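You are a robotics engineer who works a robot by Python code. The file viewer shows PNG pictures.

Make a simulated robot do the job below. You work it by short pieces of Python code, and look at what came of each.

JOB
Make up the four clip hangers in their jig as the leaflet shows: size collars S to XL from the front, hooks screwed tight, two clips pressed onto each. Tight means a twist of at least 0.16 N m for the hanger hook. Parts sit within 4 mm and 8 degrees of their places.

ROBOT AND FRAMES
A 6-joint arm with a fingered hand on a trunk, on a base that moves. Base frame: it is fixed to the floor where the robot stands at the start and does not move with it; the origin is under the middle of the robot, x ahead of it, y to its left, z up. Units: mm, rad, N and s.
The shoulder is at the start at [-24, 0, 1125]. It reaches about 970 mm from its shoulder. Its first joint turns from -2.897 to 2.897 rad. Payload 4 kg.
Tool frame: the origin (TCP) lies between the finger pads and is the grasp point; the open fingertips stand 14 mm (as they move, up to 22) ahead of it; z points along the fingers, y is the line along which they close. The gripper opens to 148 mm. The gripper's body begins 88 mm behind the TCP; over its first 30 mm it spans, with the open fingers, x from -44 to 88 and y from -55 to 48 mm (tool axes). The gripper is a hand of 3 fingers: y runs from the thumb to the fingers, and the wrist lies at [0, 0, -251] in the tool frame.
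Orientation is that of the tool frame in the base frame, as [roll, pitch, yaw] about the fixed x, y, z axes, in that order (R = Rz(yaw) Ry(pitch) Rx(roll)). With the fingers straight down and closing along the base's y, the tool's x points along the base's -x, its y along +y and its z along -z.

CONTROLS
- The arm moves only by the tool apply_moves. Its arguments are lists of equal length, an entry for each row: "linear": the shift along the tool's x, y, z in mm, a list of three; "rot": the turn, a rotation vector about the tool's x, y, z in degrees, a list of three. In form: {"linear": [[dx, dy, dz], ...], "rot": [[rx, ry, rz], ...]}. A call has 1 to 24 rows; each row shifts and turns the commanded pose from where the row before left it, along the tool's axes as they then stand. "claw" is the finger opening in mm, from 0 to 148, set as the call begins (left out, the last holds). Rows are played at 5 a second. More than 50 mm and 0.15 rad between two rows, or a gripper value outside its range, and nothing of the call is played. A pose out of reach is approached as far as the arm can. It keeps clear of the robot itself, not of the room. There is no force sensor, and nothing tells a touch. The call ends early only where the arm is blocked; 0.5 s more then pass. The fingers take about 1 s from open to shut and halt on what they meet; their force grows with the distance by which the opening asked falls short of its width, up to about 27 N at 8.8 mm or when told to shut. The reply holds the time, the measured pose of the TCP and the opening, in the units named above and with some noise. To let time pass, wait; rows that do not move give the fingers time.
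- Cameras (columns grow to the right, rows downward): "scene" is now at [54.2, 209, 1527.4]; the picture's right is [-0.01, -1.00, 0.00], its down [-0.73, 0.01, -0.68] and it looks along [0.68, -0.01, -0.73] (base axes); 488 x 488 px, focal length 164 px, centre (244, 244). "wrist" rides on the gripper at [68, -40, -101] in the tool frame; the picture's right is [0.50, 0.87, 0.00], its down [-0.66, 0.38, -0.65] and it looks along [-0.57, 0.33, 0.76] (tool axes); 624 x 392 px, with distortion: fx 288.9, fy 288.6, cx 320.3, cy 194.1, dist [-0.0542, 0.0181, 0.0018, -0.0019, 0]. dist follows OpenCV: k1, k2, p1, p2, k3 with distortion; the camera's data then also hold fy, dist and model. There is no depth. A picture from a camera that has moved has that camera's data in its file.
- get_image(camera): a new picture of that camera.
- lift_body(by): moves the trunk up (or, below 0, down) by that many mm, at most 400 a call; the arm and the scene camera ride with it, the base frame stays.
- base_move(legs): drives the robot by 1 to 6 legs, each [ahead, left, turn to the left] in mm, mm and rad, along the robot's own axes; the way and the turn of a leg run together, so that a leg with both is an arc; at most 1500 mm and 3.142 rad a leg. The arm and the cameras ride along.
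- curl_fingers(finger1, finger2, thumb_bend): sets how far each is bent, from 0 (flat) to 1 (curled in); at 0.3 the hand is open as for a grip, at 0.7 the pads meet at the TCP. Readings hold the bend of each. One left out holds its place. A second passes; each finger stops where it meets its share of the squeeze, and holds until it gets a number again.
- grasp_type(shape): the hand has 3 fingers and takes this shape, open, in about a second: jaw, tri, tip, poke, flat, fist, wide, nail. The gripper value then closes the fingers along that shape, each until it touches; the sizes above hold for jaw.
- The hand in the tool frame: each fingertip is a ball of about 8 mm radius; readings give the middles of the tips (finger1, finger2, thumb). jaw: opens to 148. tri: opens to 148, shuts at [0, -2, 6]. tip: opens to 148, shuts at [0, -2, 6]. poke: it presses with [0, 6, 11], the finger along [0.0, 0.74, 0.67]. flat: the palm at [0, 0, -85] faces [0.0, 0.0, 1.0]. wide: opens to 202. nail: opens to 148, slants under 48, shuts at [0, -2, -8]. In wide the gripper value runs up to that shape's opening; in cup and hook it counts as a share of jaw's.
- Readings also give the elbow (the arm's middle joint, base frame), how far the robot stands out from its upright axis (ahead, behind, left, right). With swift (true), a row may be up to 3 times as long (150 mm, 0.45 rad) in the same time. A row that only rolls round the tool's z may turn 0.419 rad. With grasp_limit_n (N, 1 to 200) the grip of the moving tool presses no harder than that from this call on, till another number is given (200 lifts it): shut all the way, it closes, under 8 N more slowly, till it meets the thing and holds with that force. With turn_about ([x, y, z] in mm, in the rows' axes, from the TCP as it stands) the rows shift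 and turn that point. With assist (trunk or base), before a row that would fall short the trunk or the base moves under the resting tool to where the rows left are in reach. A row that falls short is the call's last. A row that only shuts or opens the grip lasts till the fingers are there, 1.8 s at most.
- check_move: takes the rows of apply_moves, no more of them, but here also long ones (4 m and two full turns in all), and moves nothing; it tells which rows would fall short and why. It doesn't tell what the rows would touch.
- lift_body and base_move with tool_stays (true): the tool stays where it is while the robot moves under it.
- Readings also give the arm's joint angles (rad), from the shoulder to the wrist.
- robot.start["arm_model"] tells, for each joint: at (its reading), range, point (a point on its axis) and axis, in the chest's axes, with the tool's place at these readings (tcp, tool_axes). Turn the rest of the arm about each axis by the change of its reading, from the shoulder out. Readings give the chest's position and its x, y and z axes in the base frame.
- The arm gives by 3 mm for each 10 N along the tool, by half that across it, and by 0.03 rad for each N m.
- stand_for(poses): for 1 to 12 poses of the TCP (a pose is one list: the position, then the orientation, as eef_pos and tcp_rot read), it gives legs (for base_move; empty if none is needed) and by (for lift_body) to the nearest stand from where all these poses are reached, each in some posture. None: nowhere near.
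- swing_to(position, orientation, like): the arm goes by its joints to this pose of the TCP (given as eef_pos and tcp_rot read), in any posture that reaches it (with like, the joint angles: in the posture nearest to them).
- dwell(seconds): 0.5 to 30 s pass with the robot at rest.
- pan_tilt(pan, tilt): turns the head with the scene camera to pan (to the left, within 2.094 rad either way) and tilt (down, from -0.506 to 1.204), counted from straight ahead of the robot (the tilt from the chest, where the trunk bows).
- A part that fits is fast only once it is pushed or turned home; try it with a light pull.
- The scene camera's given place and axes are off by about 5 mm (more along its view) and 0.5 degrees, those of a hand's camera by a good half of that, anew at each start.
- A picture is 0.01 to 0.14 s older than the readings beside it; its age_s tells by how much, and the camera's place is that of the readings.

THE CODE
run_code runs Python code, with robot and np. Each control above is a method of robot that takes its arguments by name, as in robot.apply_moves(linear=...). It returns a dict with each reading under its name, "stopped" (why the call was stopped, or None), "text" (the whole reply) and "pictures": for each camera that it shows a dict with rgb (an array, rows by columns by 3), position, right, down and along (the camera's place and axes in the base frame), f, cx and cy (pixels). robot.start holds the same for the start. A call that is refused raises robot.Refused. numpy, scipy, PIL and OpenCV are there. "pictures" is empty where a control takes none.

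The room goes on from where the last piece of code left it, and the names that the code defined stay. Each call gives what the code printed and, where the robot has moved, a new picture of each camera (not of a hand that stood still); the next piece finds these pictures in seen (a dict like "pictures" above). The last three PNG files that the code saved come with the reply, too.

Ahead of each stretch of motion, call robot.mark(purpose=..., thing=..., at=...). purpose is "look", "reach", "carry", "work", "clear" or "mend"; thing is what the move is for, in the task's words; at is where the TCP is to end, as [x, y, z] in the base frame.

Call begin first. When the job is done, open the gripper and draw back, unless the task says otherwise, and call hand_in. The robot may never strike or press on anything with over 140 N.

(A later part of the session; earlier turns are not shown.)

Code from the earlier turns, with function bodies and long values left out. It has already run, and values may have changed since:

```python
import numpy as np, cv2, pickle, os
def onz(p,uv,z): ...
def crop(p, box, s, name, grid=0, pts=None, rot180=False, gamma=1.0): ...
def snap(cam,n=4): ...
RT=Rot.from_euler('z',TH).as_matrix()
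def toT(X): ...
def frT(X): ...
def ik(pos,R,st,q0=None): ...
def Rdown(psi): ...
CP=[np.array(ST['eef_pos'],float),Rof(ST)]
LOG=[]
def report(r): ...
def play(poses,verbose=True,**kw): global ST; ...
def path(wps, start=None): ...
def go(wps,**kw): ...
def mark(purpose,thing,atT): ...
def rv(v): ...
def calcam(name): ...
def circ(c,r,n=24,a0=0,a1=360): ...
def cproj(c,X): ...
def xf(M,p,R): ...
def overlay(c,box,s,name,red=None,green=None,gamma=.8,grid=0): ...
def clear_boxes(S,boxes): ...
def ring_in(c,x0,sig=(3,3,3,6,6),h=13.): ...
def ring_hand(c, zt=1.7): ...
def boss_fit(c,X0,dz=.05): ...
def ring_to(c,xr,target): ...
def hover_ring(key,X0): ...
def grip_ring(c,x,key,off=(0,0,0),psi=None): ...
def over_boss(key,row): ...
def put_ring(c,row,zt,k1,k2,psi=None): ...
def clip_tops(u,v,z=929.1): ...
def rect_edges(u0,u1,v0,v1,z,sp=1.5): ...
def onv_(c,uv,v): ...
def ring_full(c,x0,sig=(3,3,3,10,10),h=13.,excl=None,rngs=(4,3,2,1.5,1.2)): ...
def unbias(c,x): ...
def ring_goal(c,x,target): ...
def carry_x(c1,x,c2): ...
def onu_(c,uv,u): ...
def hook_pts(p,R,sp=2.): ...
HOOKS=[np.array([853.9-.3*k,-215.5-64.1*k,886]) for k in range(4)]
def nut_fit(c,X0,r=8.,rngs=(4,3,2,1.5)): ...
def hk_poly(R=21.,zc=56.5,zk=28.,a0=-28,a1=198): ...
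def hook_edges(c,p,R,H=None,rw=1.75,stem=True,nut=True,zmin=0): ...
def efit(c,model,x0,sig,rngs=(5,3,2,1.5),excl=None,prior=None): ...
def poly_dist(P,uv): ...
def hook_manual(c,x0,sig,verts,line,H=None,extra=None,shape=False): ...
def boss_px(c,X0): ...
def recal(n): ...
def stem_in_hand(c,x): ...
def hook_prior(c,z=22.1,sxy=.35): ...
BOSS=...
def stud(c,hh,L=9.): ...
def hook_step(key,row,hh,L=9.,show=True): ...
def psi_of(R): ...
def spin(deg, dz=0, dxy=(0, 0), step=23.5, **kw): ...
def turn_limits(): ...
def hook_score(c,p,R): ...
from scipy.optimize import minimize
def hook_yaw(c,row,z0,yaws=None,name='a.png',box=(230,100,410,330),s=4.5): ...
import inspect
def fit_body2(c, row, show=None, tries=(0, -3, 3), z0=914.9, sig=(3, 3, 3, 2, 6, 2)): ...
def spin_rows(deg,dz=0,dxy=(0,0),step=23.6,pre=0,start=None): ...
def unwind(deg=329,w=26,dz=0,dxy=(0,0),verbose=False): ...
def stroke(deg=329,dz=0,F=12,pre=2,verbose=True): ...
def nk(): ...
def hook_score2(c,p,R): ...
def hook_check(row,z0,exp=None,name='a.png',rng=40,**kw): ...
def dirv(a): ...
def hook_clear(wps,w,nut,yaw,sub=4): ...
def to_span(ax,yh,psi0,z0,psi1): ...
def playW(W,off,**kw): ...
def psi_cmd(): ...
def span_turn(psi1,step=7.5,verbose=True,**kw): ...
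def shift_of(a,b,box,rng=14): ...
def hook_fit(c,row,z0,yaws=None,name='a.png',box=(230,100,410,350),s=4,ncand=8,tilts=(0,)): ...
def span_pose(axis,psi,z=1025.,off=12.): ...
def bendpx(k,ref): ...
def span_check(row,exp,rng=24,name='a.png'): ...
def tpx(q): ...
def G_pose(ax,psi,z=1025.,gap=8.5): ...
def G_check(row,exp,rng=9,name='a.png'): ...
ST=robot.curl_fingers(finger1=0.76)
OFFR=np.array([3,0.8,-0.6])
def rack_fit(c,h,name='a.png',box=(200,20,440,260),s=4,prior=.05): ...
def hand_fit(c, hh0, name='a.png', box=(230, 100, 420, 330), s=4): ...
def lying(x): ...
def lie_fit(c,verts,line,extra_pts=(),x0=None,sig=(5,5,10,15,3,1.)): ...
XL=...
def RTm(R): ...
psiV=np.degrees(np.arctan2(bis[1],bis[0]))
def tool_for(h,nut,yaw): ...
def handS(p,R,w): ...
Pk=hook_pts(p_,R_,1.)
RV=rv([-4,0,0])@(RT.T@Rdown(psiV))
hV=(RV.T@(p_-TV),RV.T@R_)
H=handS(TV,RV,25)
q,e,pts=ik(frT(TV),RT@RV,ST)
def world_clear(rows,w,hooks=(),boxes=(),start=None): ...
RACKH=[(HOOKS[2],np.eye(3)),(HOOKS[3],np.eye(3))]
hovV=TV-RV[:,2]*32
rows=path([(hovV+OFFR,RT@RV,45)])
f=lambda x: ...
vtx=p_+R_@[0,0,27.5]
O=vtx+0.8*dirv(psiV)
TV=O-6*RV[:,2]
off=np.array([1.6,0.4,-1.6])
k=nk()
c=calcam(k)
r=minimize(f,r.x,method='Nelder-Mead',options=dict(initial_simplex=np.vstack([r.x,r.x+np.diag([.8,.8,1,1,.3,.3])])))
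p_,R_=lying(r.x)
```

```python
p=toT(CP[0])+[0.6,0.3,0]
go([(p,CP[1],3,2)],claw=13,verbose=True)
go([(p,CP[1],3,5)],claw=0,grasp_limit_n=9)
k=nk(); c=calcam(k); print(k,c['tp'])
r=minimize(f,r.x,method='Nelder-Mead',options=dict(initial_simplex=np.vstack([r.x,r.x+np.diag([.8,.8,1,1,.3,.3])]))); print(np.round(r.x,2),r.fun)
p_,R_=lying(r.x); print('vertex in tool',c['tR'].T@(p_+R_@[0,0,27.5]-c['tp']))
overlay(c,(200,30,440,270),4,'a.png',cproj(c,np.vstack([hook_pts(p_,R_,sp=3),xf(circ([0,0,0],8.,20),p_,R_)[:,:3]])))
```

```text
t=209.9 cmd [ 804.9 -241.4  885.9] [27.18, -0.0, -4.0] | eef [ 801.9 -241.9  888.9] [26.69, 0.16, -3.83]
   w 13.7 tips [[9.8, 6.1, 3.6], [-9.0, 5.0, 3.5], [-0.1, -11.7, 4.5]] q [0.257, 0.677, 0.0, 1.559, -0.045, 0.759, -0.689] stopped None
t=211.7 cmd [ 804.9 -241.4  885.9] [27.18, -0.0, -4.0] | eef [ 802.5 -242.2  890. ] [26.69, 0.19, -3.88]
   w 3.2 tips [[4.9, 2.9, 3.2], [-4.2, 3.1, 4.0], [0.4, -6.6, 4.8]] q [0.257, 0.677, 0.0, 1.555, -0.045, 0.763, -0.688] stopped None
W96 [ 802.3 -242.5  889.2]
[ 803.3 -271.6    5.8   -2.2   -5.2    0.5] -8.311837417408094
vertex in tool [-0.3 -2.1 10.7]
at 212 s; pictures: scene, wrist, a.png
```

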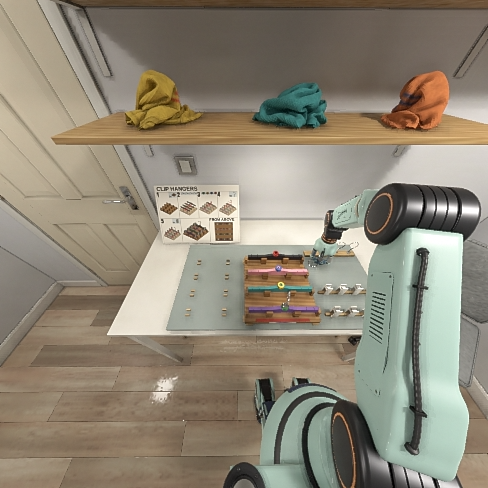

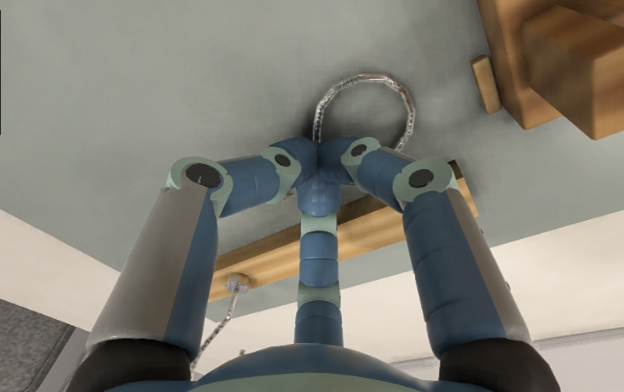

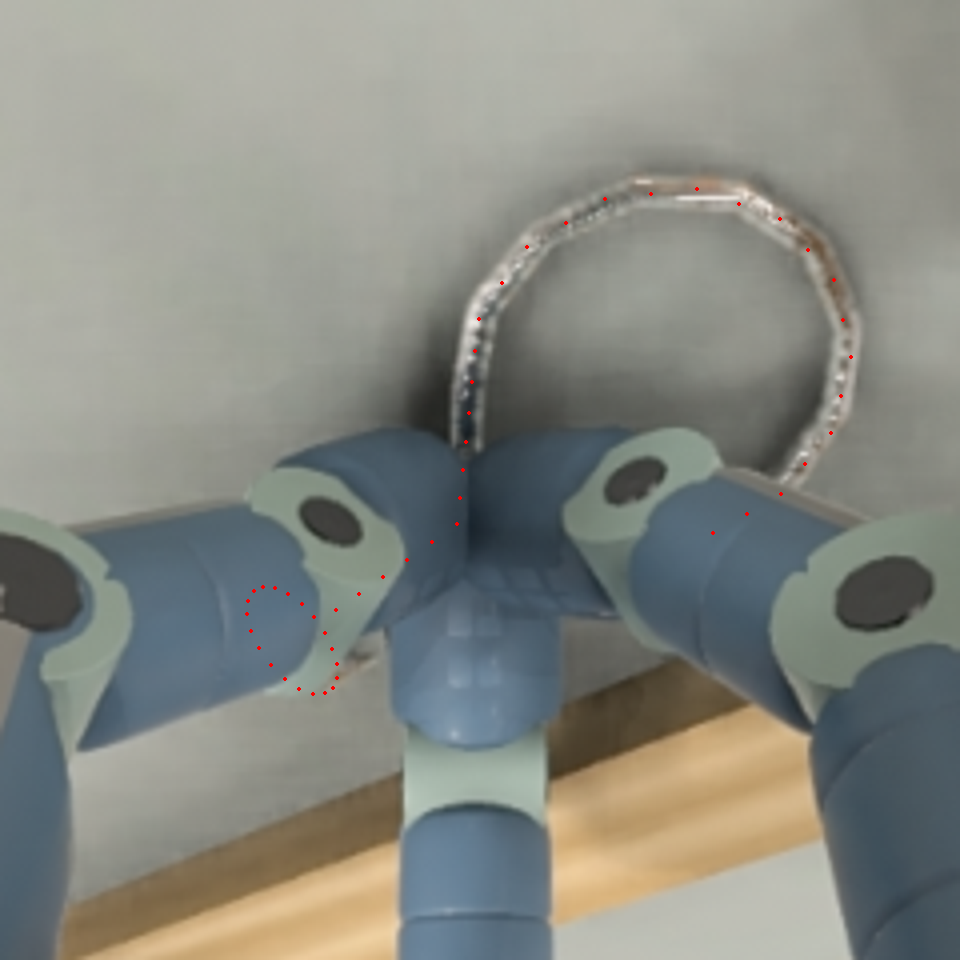

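```python
for l in LOG:
    pc=toT(l[0]); pe=toT(np.array(l[2]['eef_pos']))
    if pc[2]<922: print(l[2]['clock'],np.round(pc,1).tolist(),'eef z',pe[2],'lag',round(pe[2]-pc[2],1),'w',l[2]['grip_width'],[[round(float(np.hypot(t[0],t[1])),1),t[2]] for t in l[2]['fingertips']])
```

```text
8.3 [650.0, 267.5, 901.0] eef z 902.1 lag 1.1 w 41.6 [[29.3, 6.3], [28.3, 6.2], [29.3, 5.7]]
9.0 [650.0, 267.5, 902.0] eef z 901.8 lag -0.2 w 27.3 [[22.1, 5.7], [22.3, 6.9], [20.9, 6.5]]
20.0 [811.5, 266.5, 902.5] eef z 902.3 lag -0.2 w 44.0 [[29.8, 6.2], [30.2, 6.3], [29.1, 5.6]]
21.7 [811.5, 266.5, 902.5] eef z 902.8 lag 0.3 w 18.0 [[10.5, 3.1], [10.0, 2.2], [14.5, 4.7]]
30.6 [572.5, 268.9, 902.5] eef z 902.3 lag -0.2 w 44.5 [[29.6, 6.1], [30.0, 5.9], [29.9, 5.7]]
32.3 [572.5, 268.9, 902.5] eef z 902.0 lag -0.5 w 18.1 [[9.3, 2.1], [9.5, 1.8], [16.3, 5.0]]
43.1 [733.2, 267.6, 902.1] eef z 901.1 lag -1.0 w 44.4 [[30.2, 6.4], [30.0, 6.2], [29.6, 6.0]]
44.8 [733.2, 267.6, 902.1] eef z 901.2 lag -0.9 w 19.4 [[10.2, 2.0], [9.4, 1.8], [15.4, 4.8]]
57.1 [901.6, -372.7, 888.9] eef z 889.2 lag 0.3 w 34.5 [[27.5, 5.9], [26.7, 6.8], [25.7, 6.3]]
57.8 [899.4, -373.2, 886.6] eef z 887.3 lag 0.7 w 34.5 [[27.5, 5.9], [24.7, 6.2], [25.7, 6.3]]
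58.9 [899.4, -373.2, 886.6] eef z 886.8 lag 0.2 w 20.7 [[18.1, 5.8], [18.0, 5.3], [17.5, 5.3]]
70.7 [775.1, 248.2, 888.4] eef z 889.4 lag 1.0 w 37.3 [[24.7, 6.3], [25.2, 5.4], [25.8, 6.3]]
72.2 [775.1, 248.2, 888.4] eef z 889.0 lag 0.6 w 21.7 [[16.3, 5.8], [19.0, 4.9], [18.1, 4.8]]
82.1 [598.5, -288.4, 886.0] eef z 886.2 lag 0.2 w 34.1 [[24.3, 5.5], [24.1, 5.2], [24.3, 5.9]]
83.4 [598.5, -290.4, 886.5] eef z 886.7 lag 0.2 w 22.5 [[11.5, 5.8], [21.9, 5.5], [21.2, 5.4]]
94.4 [678.3, 293.0, 886.8] eef z 886.1 lag -0.7 w 37.9 [[27.9, 4.5], [26.3, 6.3], [26.9, 5.9]]
95.9 [678.3, 293.0, 886.8] eef z 886.1 lag -0.7 w 18.4 [[18.9, 6.2], [18.1, 5.1], [13.9, 6.7]]
107.9 [859.1, -214.3, 905.8] eef z 906.4 lag 0.6 w 45.1 [[30.1, 5.9], [30.3, 6.0], [30.2, 6.0]]
110.0 [857.8, -215.6, 907.5] eef z 909.2 lag 1.7 w 13.3 [[15.0, 6.3], [15.7, 6.4], [15.4, 5.7]]
111.3 [857.8, -215.6, 907.5] eef z 909.1 lag 1.6 w 1.2 [[7.8, 4.6], [7.6, 5.2], [7.0, 5.3]]
199.2 [857.3, -279.6, 907.6] eef z 909.4 lag 1.8 w 44.4 [[29.1, 4.8], [30.7, 6.1], [30.1, 5.8]]
200.7 [857.6, -279.6, 906.8] eef z 907.8 lag 1.0 w 15.1 [[16.7, 5.8], [14.5, 6.1], [14.4, 6.6]]
202.2 [857.6, -279.6, 906.8] eef z 910.3 lag 3.5 w 4.8 [[13.9, 4.6], [9.9, 6.4], [4.7, 5.0]]
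207.6 [805.9, -239.1, 918.8] eef z 921.0 lag 2.2 w 26.0 [[21.3, 6.4], [20.7, 6.3], [20.9, 5.7]]
208.8 [804.3, -241.7, 885.9] eef z 889.3 lag 3.4 w 25.8 [[20.0, 5.7], [20.7, 6.3], [20.9, 5.7]]
209.9 [804.9, -241.4, 885.9] eef z 888.9 lag 3.0 w 13.7 [[11.5, 3.6], [10.3, 3.5], [11.7, 4.5]]
211.7 [804.9, -241.4, 885.9] eef z 890.0 lag 4.1 w 3.2 [[5.7, 3.2], [5.2, 4.0], [6.6, 4.8]]
at 212 s; pictures: none, as the robot has not moved
```

```python
p=toT(CP[0])
go([(p+[0,0,1],CP[1],3,2)],claw=24,verbose=False)
RV=rv([-3,0,0])@(RT.T@Rdown(psiV+1))
go([(p+[0.3,-1.0,-4.0],RT@RV,2)],claw=24)
k=nk(); c=calcam(k); print(k,c['tp'])
r=minimize(f,r.x,method='Nelder-Mead',options=dict(initial_simplex=np.vstack([r.x,r.x+np.diag([.8,.8,1,1,.3,.3])]))); print(np.round(r.x,2),r.fun)
p_,R_=lying(r.x); print('vertex in tool',c['tR'].T@(p_+R_@[0,0,27.5]-c['tp']))
overlay(c,(230,50,430,250),5,'a.png',cproj(c,np.vstack([hook_pts(p_,R_,sp=3),xf(circ([0,0,0],8.,20),p_,R_)[:,:3]])))
```

```text
t=214.5 cmd [ 805.2 -242.4  881.9] [28.2, -0.0, -3.0] | eef [ 803.1 -244.3  888.2] [27.99, 0.12, -2.86]
   w 23.9 tips [[16.3, 10.2, 5.5], [-17.1, 10.1, 6.1], [0.0, -20.0, 5.9]] q [0.265, 0.684, 0.0, 1.545, -0.019, 0.768, -0.738] stopped None
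W97 [ 803.3 -244.2  887.2]
[ 804.8 -272.2    7.4   -2.5   -5.     0.5] -6.8086066052466805
vertex in tool [ 0.6 -2.   8.5]
at 214 s; pictures: scene, wrist, a.png
```

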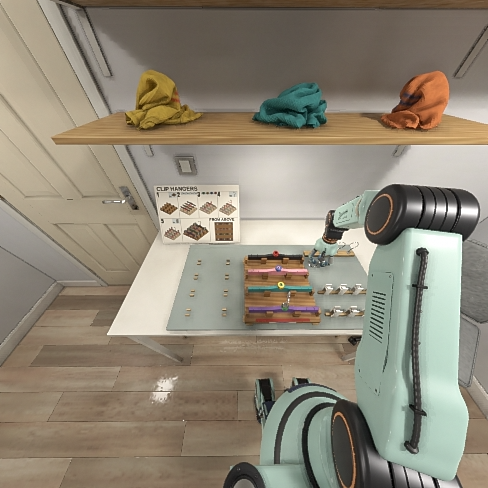

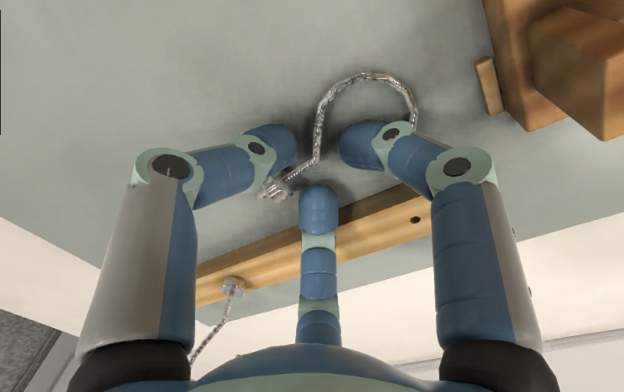

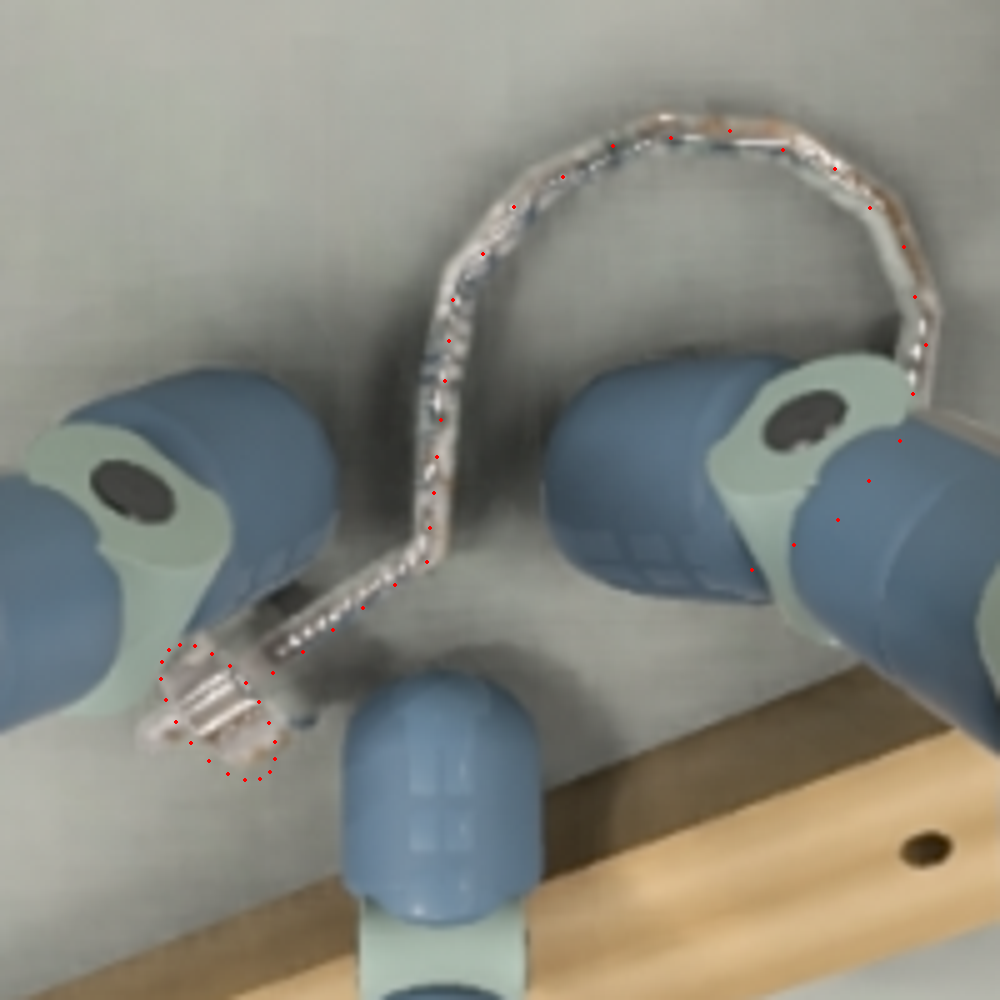

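```python
p=toT(CP[0])+[-0.6,-0.3,1.8]
go([(p,CP[1],3,6)],claw=0,grasp_limit_n=5)
k=nk(); c=calcam(k); print(k,c['tp'])
r=minimize(f,r.x,method='Nelder-Mead',options=dict(initial_simplex=np.vstack([r.x,r.x+np.diag([.8,.8,1,1,.3,.3])]))); print(np.round(r.x,2),r.fun)
p_,R_=lying(r.x); print('vertex in tool',c['tR'].T@(p_+R_@[0,0,27.5]-c['tp']))
overlay(c,(230,50,430,250),5,'a.png',cproj(c,np.vstack([hook_pts(p_,R_,sp=3),xf(circ([0,0,0],8.,20),p_,R_)[:,:3]])))
```

```text
t=216.6 cmd [ 804.6 -242.7  883.7] [28.2, -0.0, -3.0] | eef [ 803.1 -243.2  885.7] [28.04, 0.05, -3.09]
   w 3.7 tips [[7.5, 4.8, 5.0], [-6.8, 4.4, 5.0], [-0.5, -7.7, 5.5]] q [0.265, 0.682, 0.0, 1.552, -0.024, 0.764, -0.735] stopped None
W98 [ 802.5 -244.2  885.7]
[ 804.6 -272.     7.8   -2.3   -5.1    0.5] -7.1850121742079684
vertex in tool [ 0.5 -1.5  7.1]
at 217 s; pictures: scene, wrist, a.png
```

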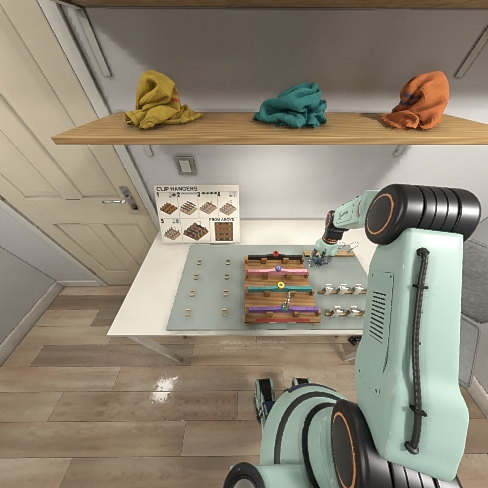

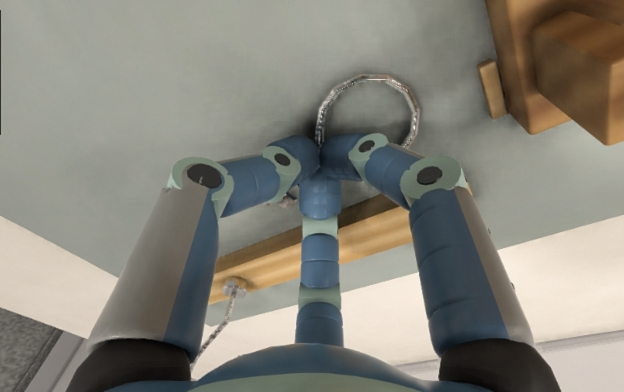

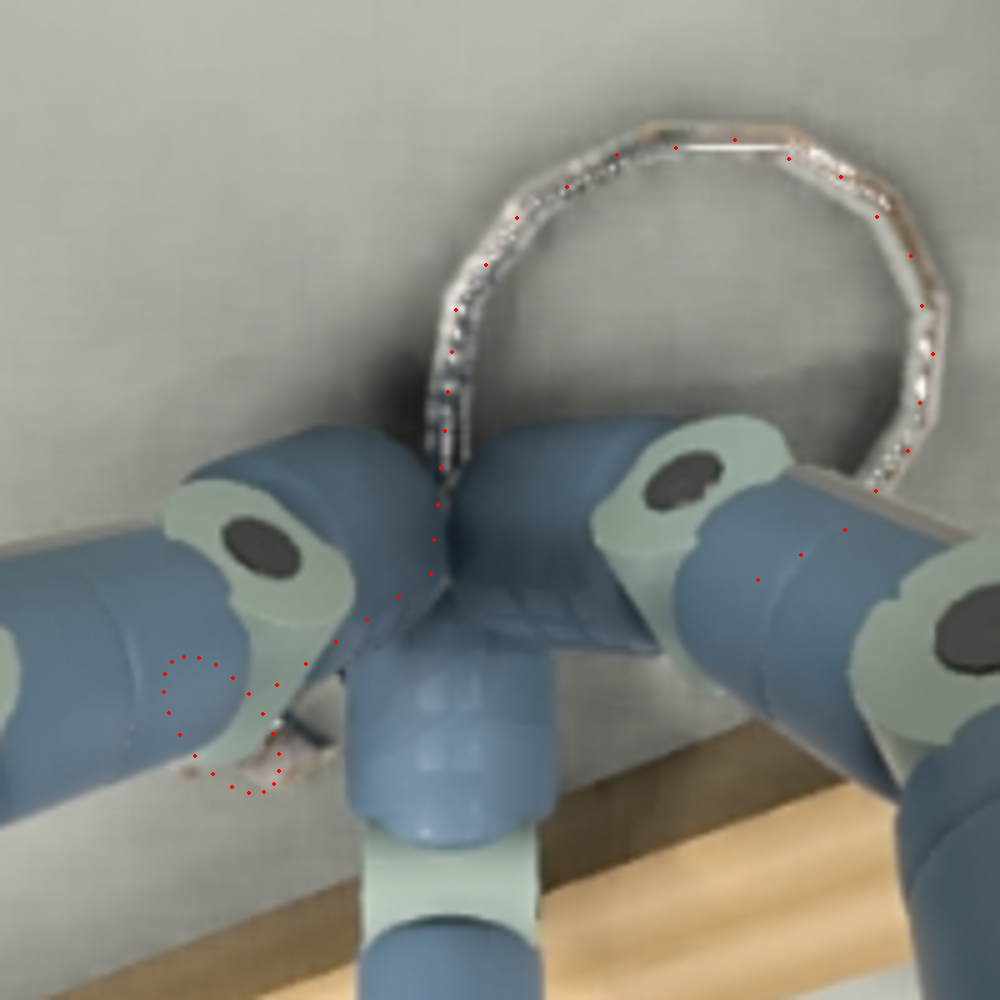

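```python
p=toT(CP[0])
go([(p+[0,0,6],CP[1],3),(p+[0,0,22],CP[1],8)])
k=nk(); c=calcam(k); print(k,c['tp'])
crop(c,(200,40,440,260),4.5,'a.png',gamma=.8,grid=10)
```

```text
t=217.9 cmd [ 804.6 -242.7  905.7] [28.2, -0.0, -3.0] | eef [ 802.1 -242.5  907.1] [27.92, 0.18, -3.21]
   w 0.1 tips [[6.9, 4.0, 6.5], [-8.3, 5.0, 6.0], [0.0, -5.6, 6.7]] q [0.265, 0.646, 0.0, 1.55, -0.024, 0.803, -0.735] stopped None
W99 [ 802.5 -243.3  906.8]
at 218 s; pictures: scene, wrist, a.png
```

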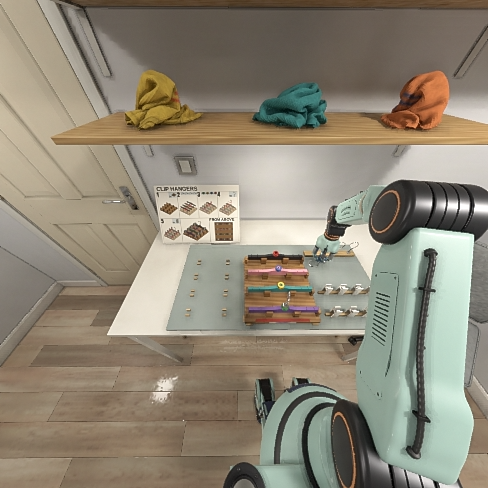

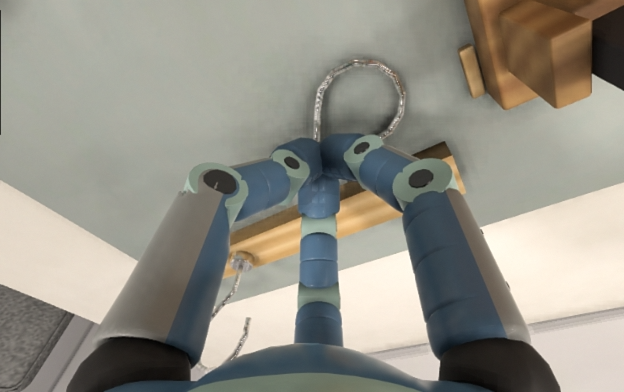

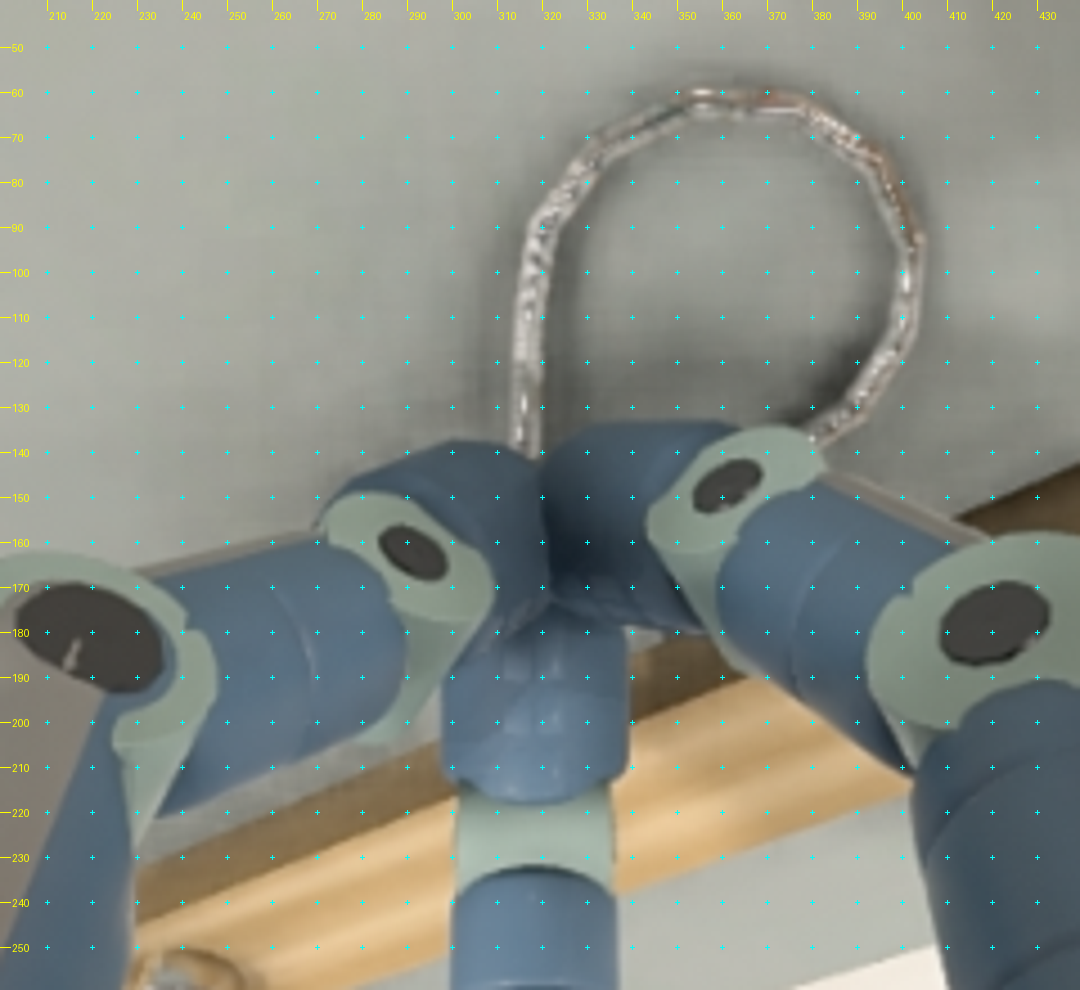

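```python
p=toT(CP[0]); RN=Rdown(psiV+1)
print(world_clear([(frT([801,-232,962]),RN)],148,RACKH,[([839,-440,872],[868,-183,886]),([510,-161,872],[840,120,892]),([783,-156,872],[807,100,940])]))
go([([803,-232,962],RN,30)],claw=40,verbose=False)
ST=robot.grasp_type(shape='nail'); report(ST)
go([([803,-232,945],RN,9)],claw=46,verbose=True)
k=nk(); c=calcam(k); print(k,c['tp'],ST['bend'])
crop(c,(0,0,624,392),2,'a.png',gamma=.8)
```

```text
[41.2  7. ]
t=219.7 cmd [ 803. -232.  962.] [28.23, -0.0, 0.0] | eef [ 799.3 -232.   963.4] [28.05, -0.28, -0.15]
   w 140.1 tips [[70.4, 40.0, 6.3], [-70.0, 40.6, 6.0], [-0.3, -81.5, 6.4]] q [0.274, 0.557, 0.0, 1.531, 0.04, 0.929, -0.784] stopped None
t=220.6 cmd [ 803. -232.  945.] [28.23, 0.0, 0.0] | eef [ 798.6 -232.   946.9] [28.05, -0.28, -0.15]
   w 113.0 tips [[50.4, 29.2, 6.0], [-50.6, 30.0, 6.2], [0.4, -64.2, 6.6]] q [0.272, 0.581, 0.0, 1.539, 0.042, 0.895, -0.784] stopped None
W100 [ 799.  -232.8  946.3] [0.42, 0.42, 0.38]
at 221 s; pictures: scene, wrist, a.png
```

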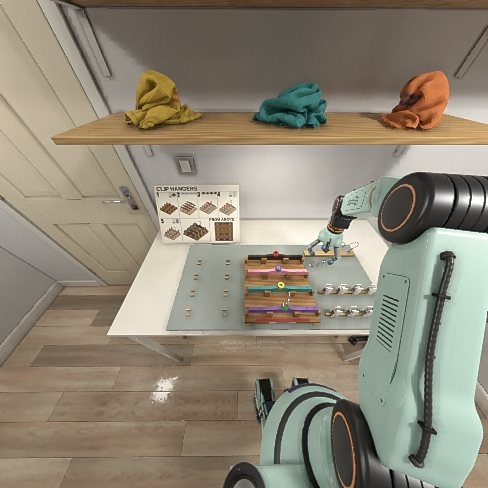

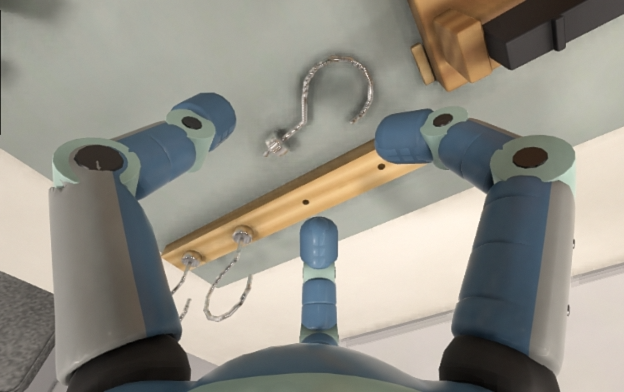

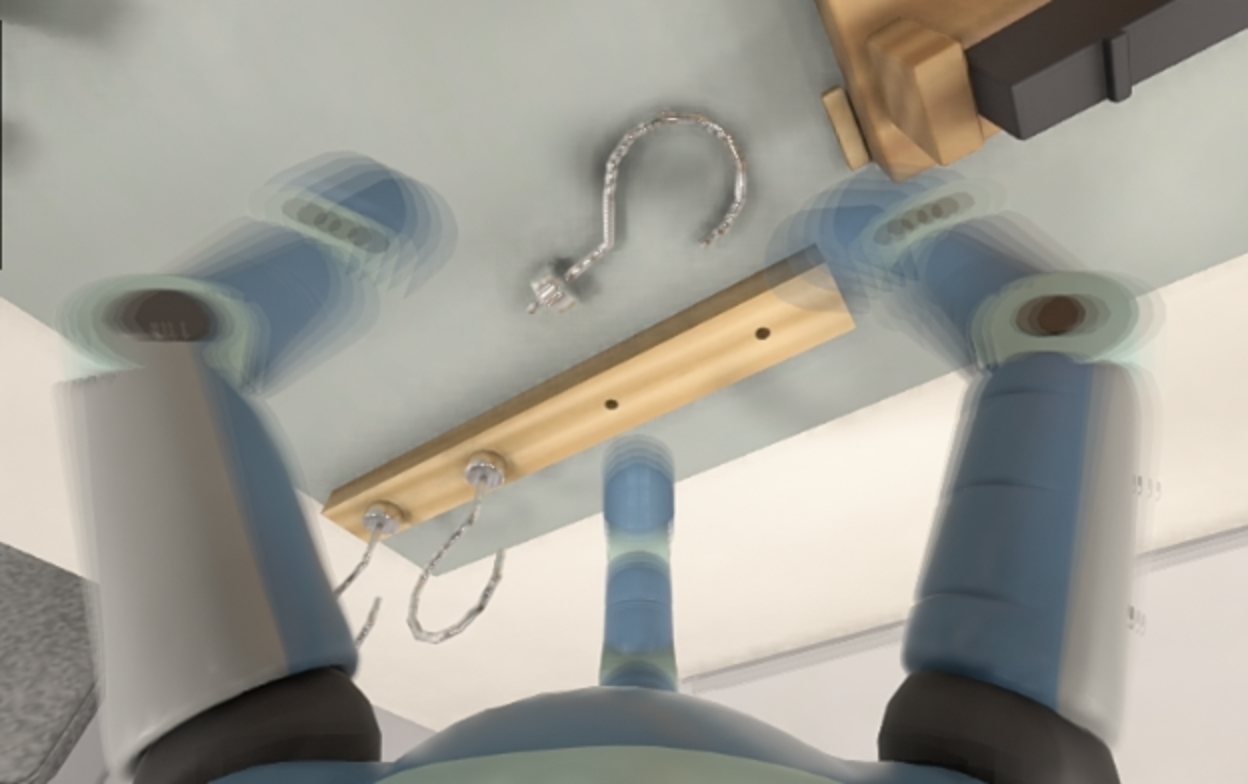

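```python
play([(CP[0].copy(),CP[1].copy())],claw=46,grasp_limit_n=20)
k=nk(); c=calcam(k); print(k,c['tp'],ST['bend'])
crop(c,(0,0,624,392),2,'a.png',gamma=.8)
s=snap('scene',4); crop(s,(290,205,370,285),12,'b.png',gamma=.9)
```

```text
t=222.4 cmd [ 803. -232.  945.] [28.23, 0.0, 0.0] | eef [ 798.5 -232.1  946.9] [28.05, -0.28, -0.15]
   w 47.4 tips [[26.4, 14.9, -8.6], [-27.4, 14.6, -8.4], [-0.1, -30.8, -7.8]] q [0.272, 0.581, 0.0, 1.539, 0.042, 0.895, -0.784] stopped None
W101 [ 798.9 -232.9  946.3] [0.62, 0.61, 0.5]
at 222 s; pictures: scene, wrist, a.png, b.png
```

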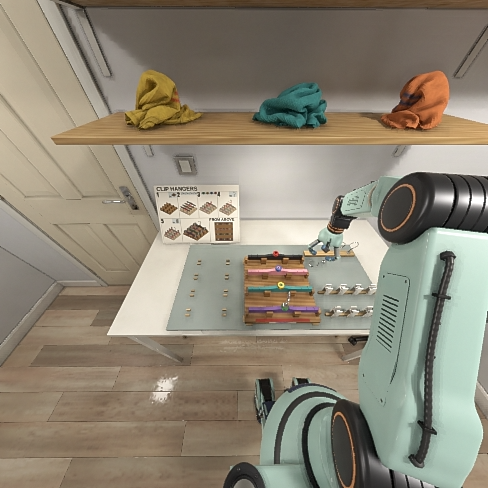

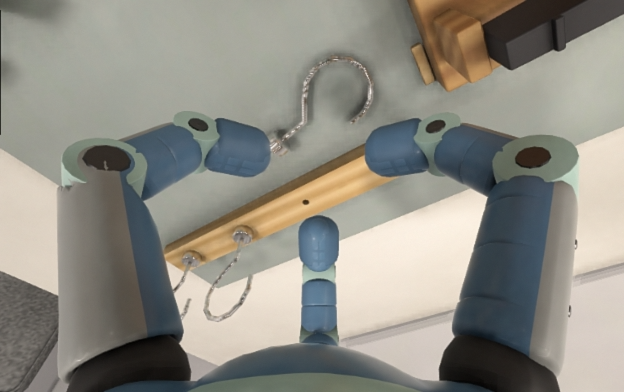

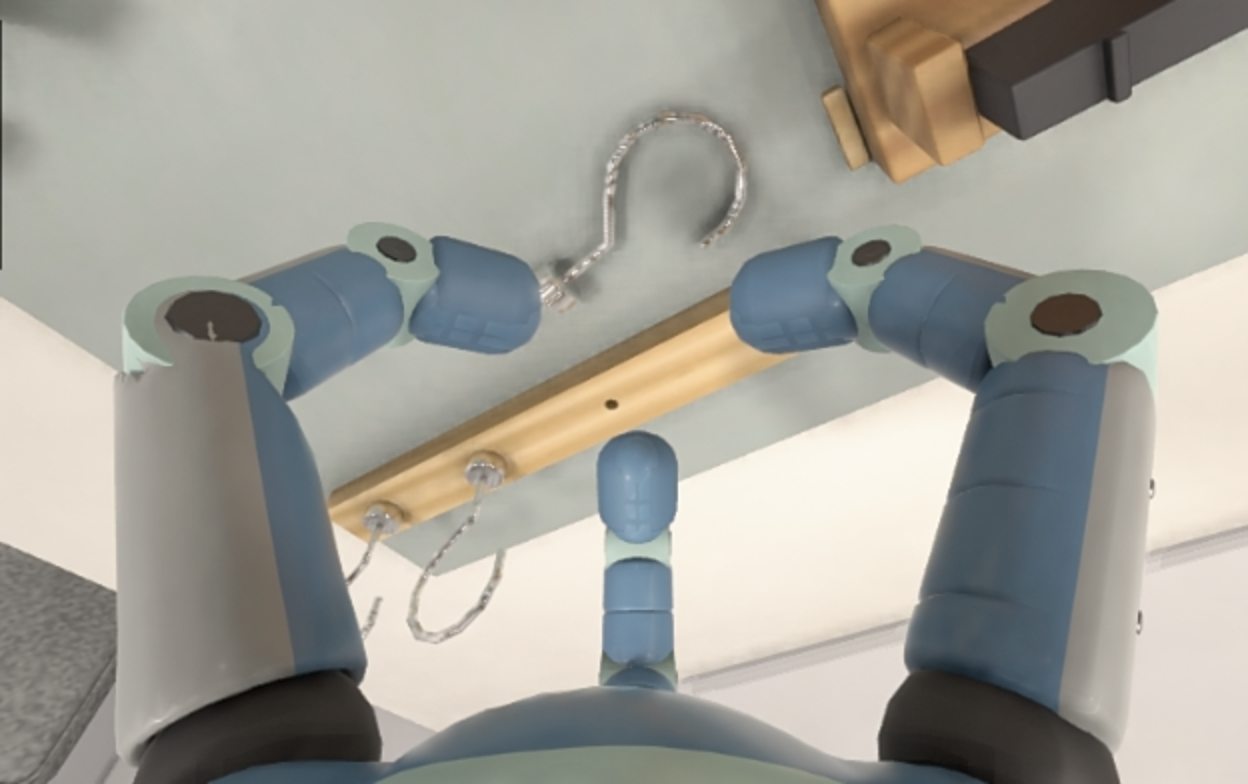

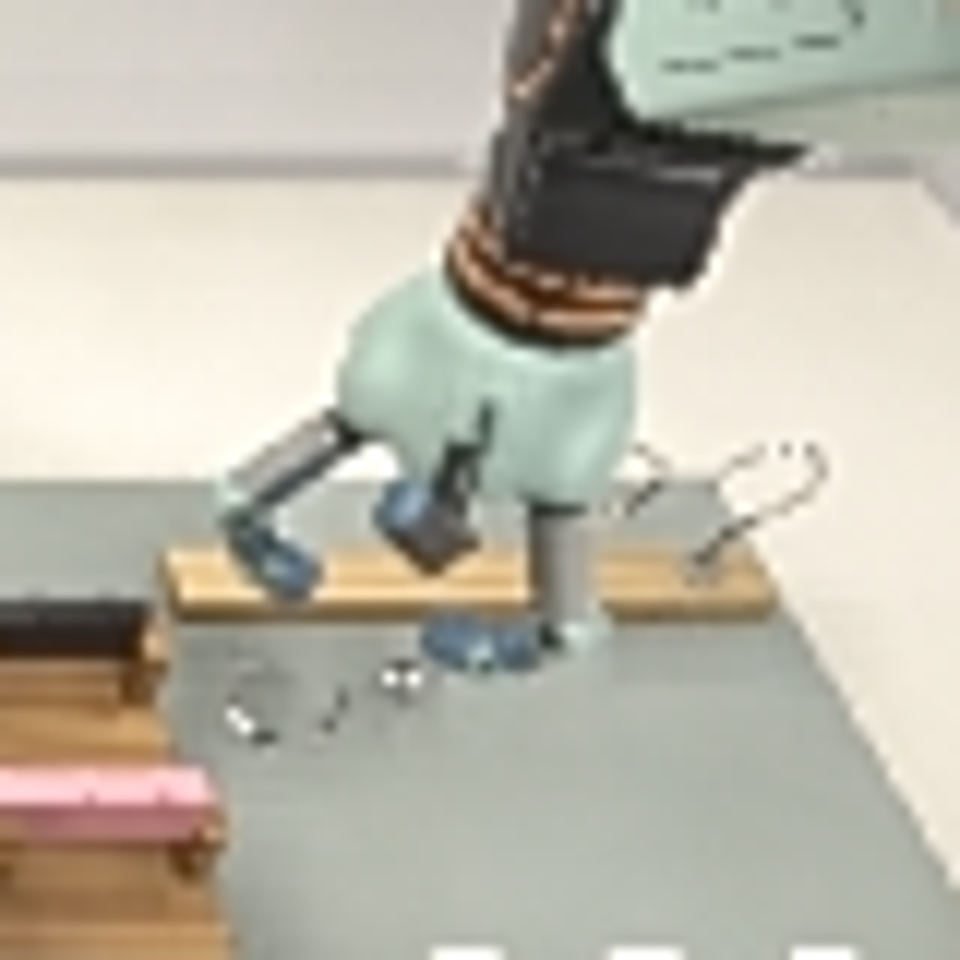

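```python
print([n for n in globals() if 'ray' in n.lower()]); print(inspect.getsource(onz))
def on_tool_plane(c,uv,x0):
    a=onz(c,uv,880.); o=c['position']; o_=c['tR'].T@(o-c['tp']); a_=c['tR'].T@(a-c['tp']); t=(x0-o_[0])/(a_[0]-o_[0]); return np.round(o_+t*(a_-o_),1)
print('nail w47',on_tool_plane(c,(198,124.5),10.5),on_tool_plane(c,(106,158.5),12))
c97=calcam('W97'); print('jaw w24',on_tool_plane(c97,(256.5,148.3),10.5),on_tool_plane(c97,(170,167),12))
XL=r.x.copy()
XL=lie_fit(c,[(1,(304,122.5)),(2,(305,84)),(11,(353,122))],[(294,131),(304,102),(315,67),(334,58),(355,62),(369,78),(370,101),(362,114)],[((0,0,3.7),(275.5,145))],x0=XL,sig=(5,5,10,5,1,1.))
p_,R_=lying(XL); RC=p_+R_@[0,0,56.4]; print('ring centre',RC)
overlay(c,(230,30,430,200),5,'a.png',cproj(c,np.vstack([hook_pts(p_,R_,sp=3),xf(circ([0,0,0],8.,20),p_,R_)[:,:3]])))
```

```text
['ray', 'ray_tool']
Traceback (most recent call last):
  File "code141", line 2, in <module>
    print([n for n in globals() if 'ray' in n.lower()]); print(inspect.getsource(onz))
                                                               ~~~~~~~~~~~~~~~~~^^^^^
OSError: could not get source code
at 222 s; pictures: none, as the robot has not moved
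```

```python
def on_tool_plane(c,uv,x0):
    a=onz(c,uv,880.); o=c['position']; o_=c['tR'].T@(o-c['tp']); a_=c['tR'].T@(a-c['tp']); t=(x0-o_[0])/(a_[0]-o_[0]); return np.round(o_+t*(a_-o_),1)
c=calcam('W101')
print('nail w47',on_tool_plane(c,(198,124.5),10.5),on_tool_plane(c,(106,158.5),12))
c97=calcam('W97'); print('jaw w24',on_tool_plane(c97,(256.5,148.3),10.5),on_tool_plane(c97,(170,167),12))
XL=r.x.copy()
XL=lie_fit(c,[(1,(304,122.5)),(2,(305,84)),(11,(353,122))],[(294,131),(304,102),(315,67),(334,58),(355,62),(369,78),(370,101),(362,114)],[((0,0,3.7),(275.5,145))],x0=XL,sig=(5,5,10,5,1,1.))
p_,R_=lying(XL); RC=p_+R_@[0,0,56.4]; print('ring centre',RC)
overlay(c,(230,30,430,200),5,'a.png',cproj(c,np.vstack([hook_pts(p_,R_,sp=3),xf(circ([0,0,0],8.,20),p_,R_)[:,:3]])))
tip=np.array([[0,-30.8,-7.8],[26.4,14.9,-8.6],[-27.4,14.6,-8.4]])@c['tR'].T+c['tp']
ball=[]
for t in tip:
    d=t-c['position']; d/=np.linalg.norm(d); e1=np.cross(d,[0,0,1]); e1/=np.linalg.norm(e1); e2=np.cross(d,e1)
    ball+=[t+8*(np.cos(a)*e1+np.sin(a)*e2) for a in np.linspace(0,6.28,40)]
overlay(c,(180,90,460,290),5,'b.png',cproj(c,np.array(ball)))
```

```text
nail w47 [ 10.5 -51.2 -17.4] [ 12.  -63.4 -48.2]
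jaw w24 [ 10.5 -30.8 -16.1] [ 12.  -50.7 -43. ]
[ 804.5 -272.8    8.3   -2.    -5.     0.7] [0.4 0.2 0.5 1.6 0.6 0.7] rms 1.03
ring centre [ 796.4 -217.1  876.4]
at 222 s; pictures: a.png, b.png
```

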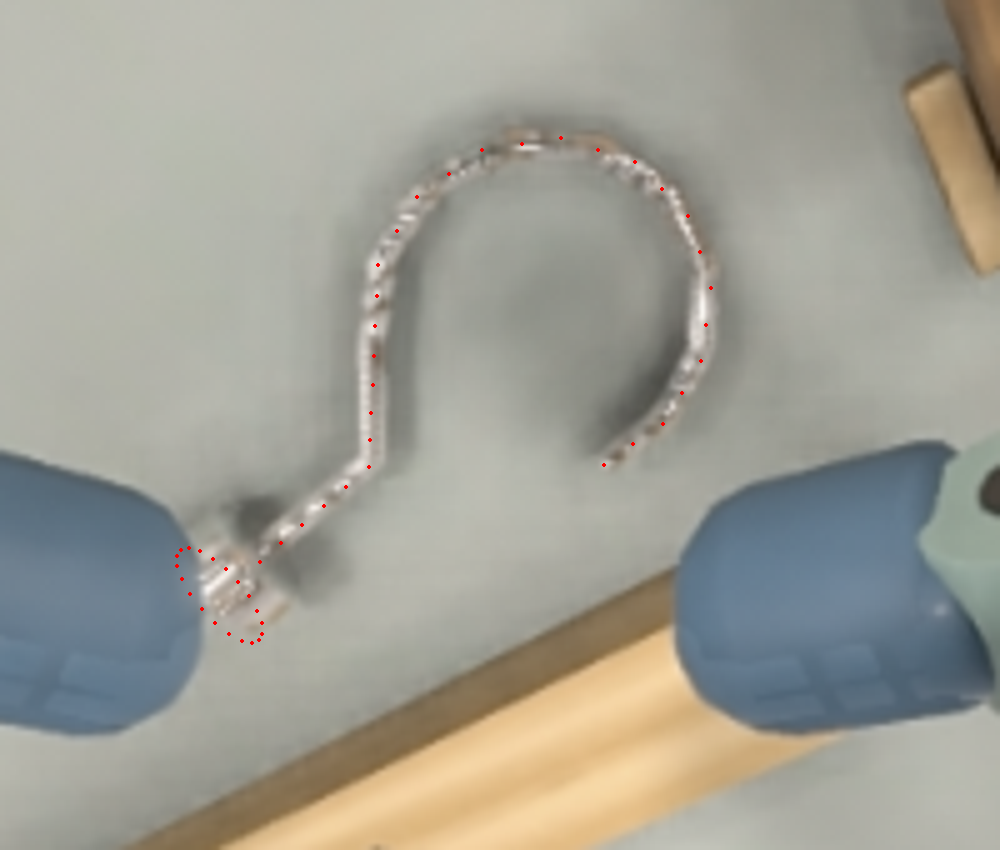

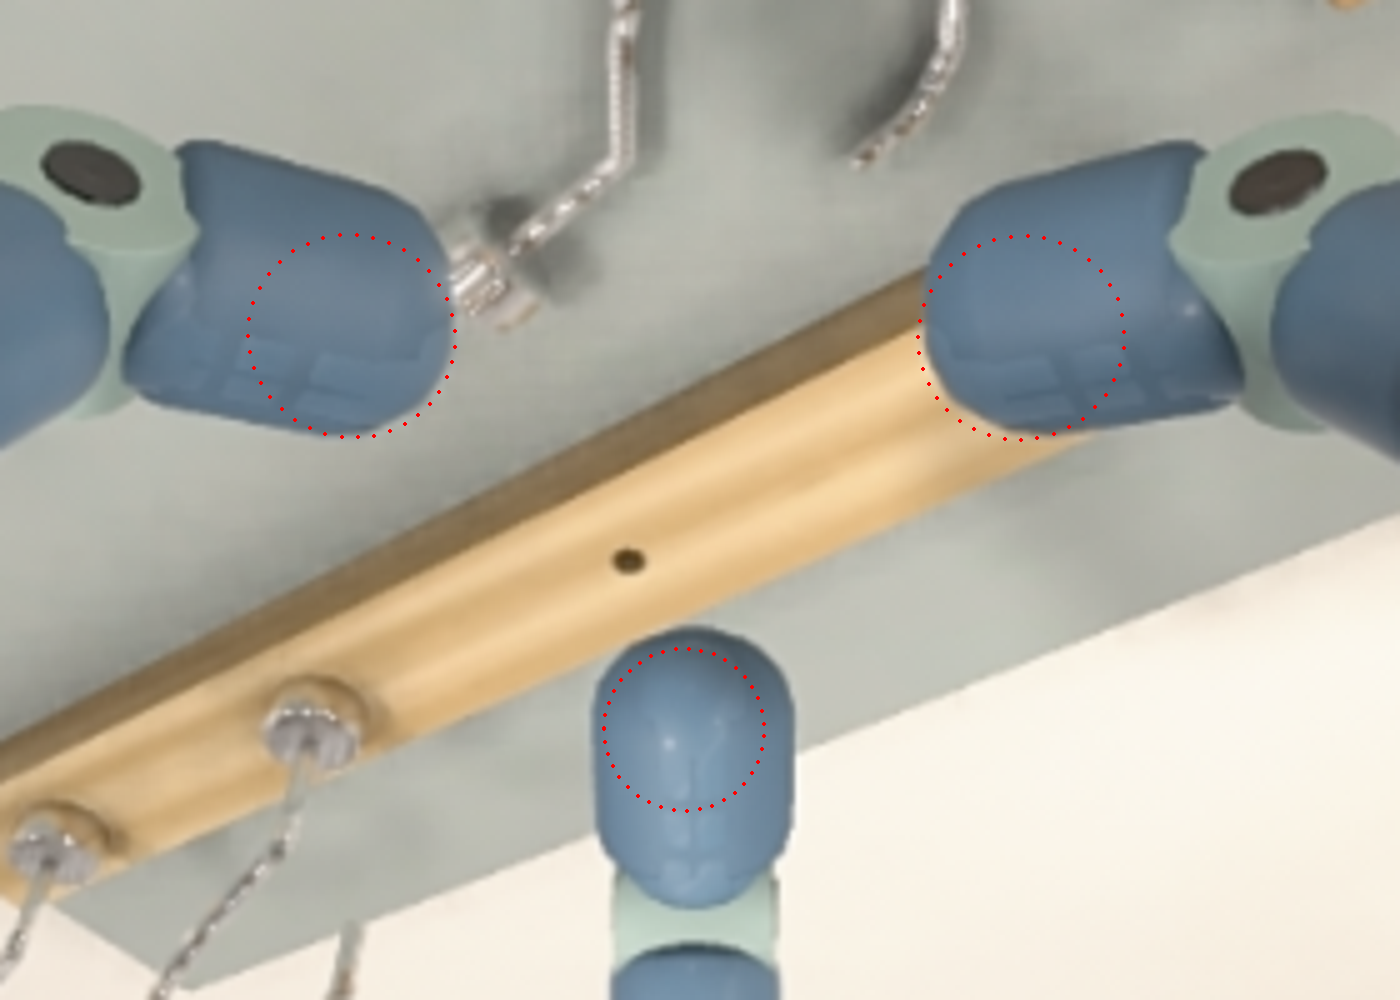

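```python
off=np.array([2.6,0.6,-1.8])
mark('mend','fallen hook: slide it clear of the rack',[750,-232,875])
go([(np.r_[RC[:2],900]+off,5,16),(np.r_[RC[:2],885]+off,5,8)],claw=2,grasp_limit_n=12)
k=nk(); c=calcam(k); print(k,c['tp'],RC)
overlay(c,(200,30,440,270),4,'a.png',cproj(c,np.vstack([hook_pts(p_,R_,sp=3),xf(circ([0,0,0],8.,20),p_,R_)[:,:3]])))
print('nail closed',on_tool_plane(c,(270,150),10.5))
```

```text
t=224.1 cmd [ 799.  -216.5  883.2] [5.0, 0.0, 0.0] | eef [ 795.2 -217.1  885.7] [4.96, -0.01, -0.23]
   w 3.9 tips [[10.0, 5.0, -8.2], [-5.6, 3.6, -7.0], [0.5, -11.8, -8.1]] q [0.243, 0.663, 0.0, 1.593, 0.042, 0.756, -0.358] stopped None
W102 [ 796.2 -217.3  885.4] [ 796.4 -217.1  876.4]
nail closed [ 10.5 -26.  -13.5]
at 224 s; pictures: scene, wrist, a.png
```

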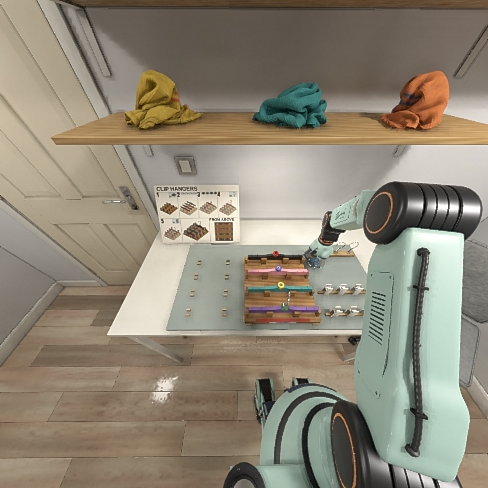

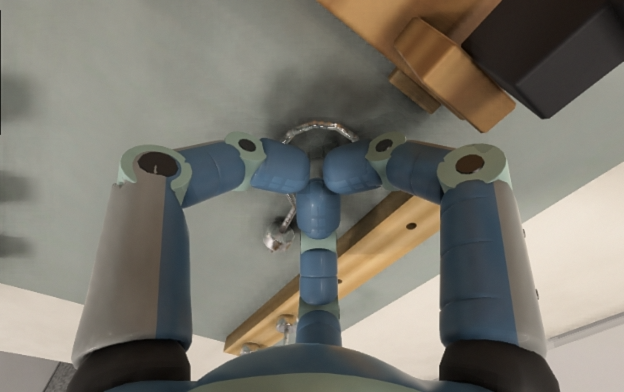

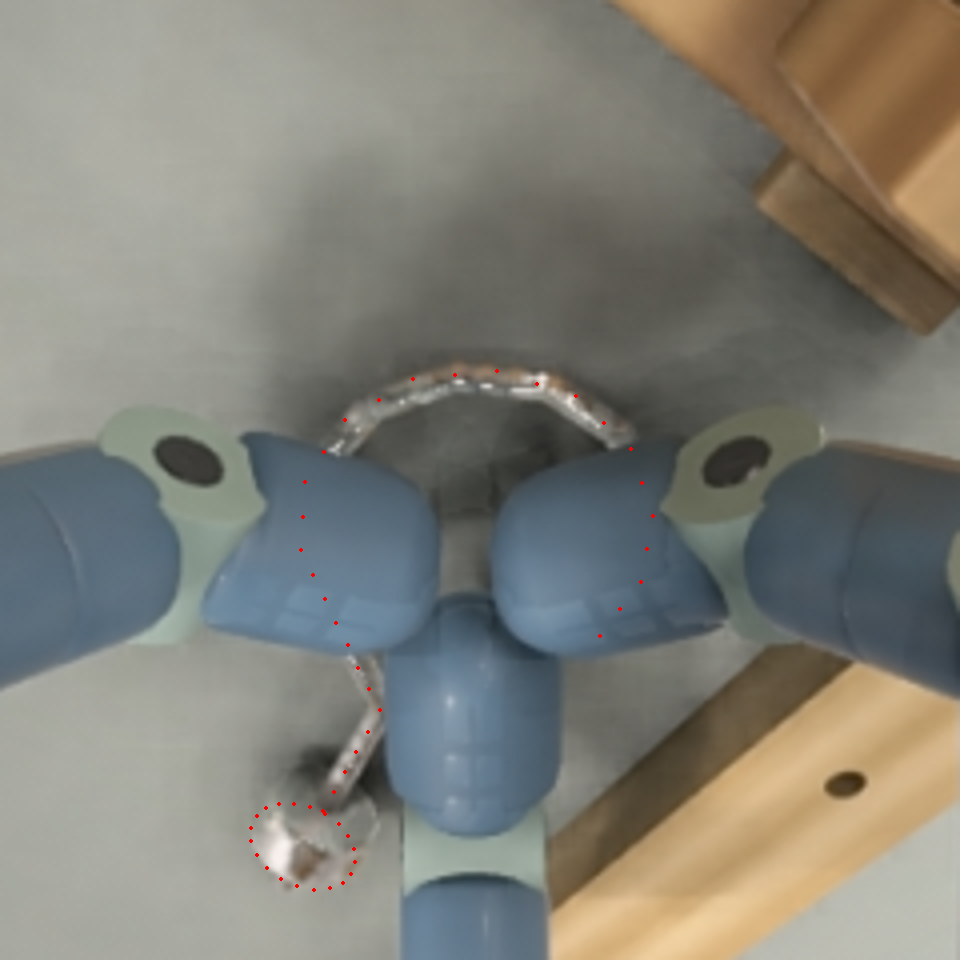

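```python
p=toT(CP[0])+[0,0,-10.2]
go([(p,5,3.5)])
k=nk(); c=calcam(k); print(k,c['tp'])
crop(c,(200,30,440,270),4,'a.png',gamma=.8)
if ST['eef_pos'][2]<878.5:
    go([(p+[-44,-16,0],5,7)])
    k=nk(); c=calcam(k); print(k,c['tp'])
    crop(c,(180,30,460,310),3.5,'b.png',gamma=.8,grid=10)
```

```text
t=225.2 cmd [ 799.  -216.5  873. ] [5.0, 0.0, 0.0] | eef [ 795.8 -217.6  874.5] [4.96, -0.01, -0.23]
   w 0.0 tips [[6.2, 3.4, -7.4], [-5.3, 3.0, -7.0], [-0.1, -7.0, -7.7]] q [0.244, 0.684, 0.0, 1.588, 0.044, 0.74, -0.361] stopped None
W103 [ 796.6 -218.3  875.3]
t=227.2 cmd [ 755.  -232.5  873. ] [5.0, 0.0, 0.0] | eef [ 751.5 -233.6  875.3] [4.96, 0.11, -0.22]
   w 0.0 tips [[6.0, 3.1, -7.4], [-5.3, 3.0, -7.0], [-0.1, -7.0, -7.7]] q [0.295, 0.607, 0.0, 1.756, 0.058, 0.651, -0.424] stopped None
W104 [ 751.8 -233.6  874.8]
at 227 s; pictures: scene, wrist, a.png, b.png
```

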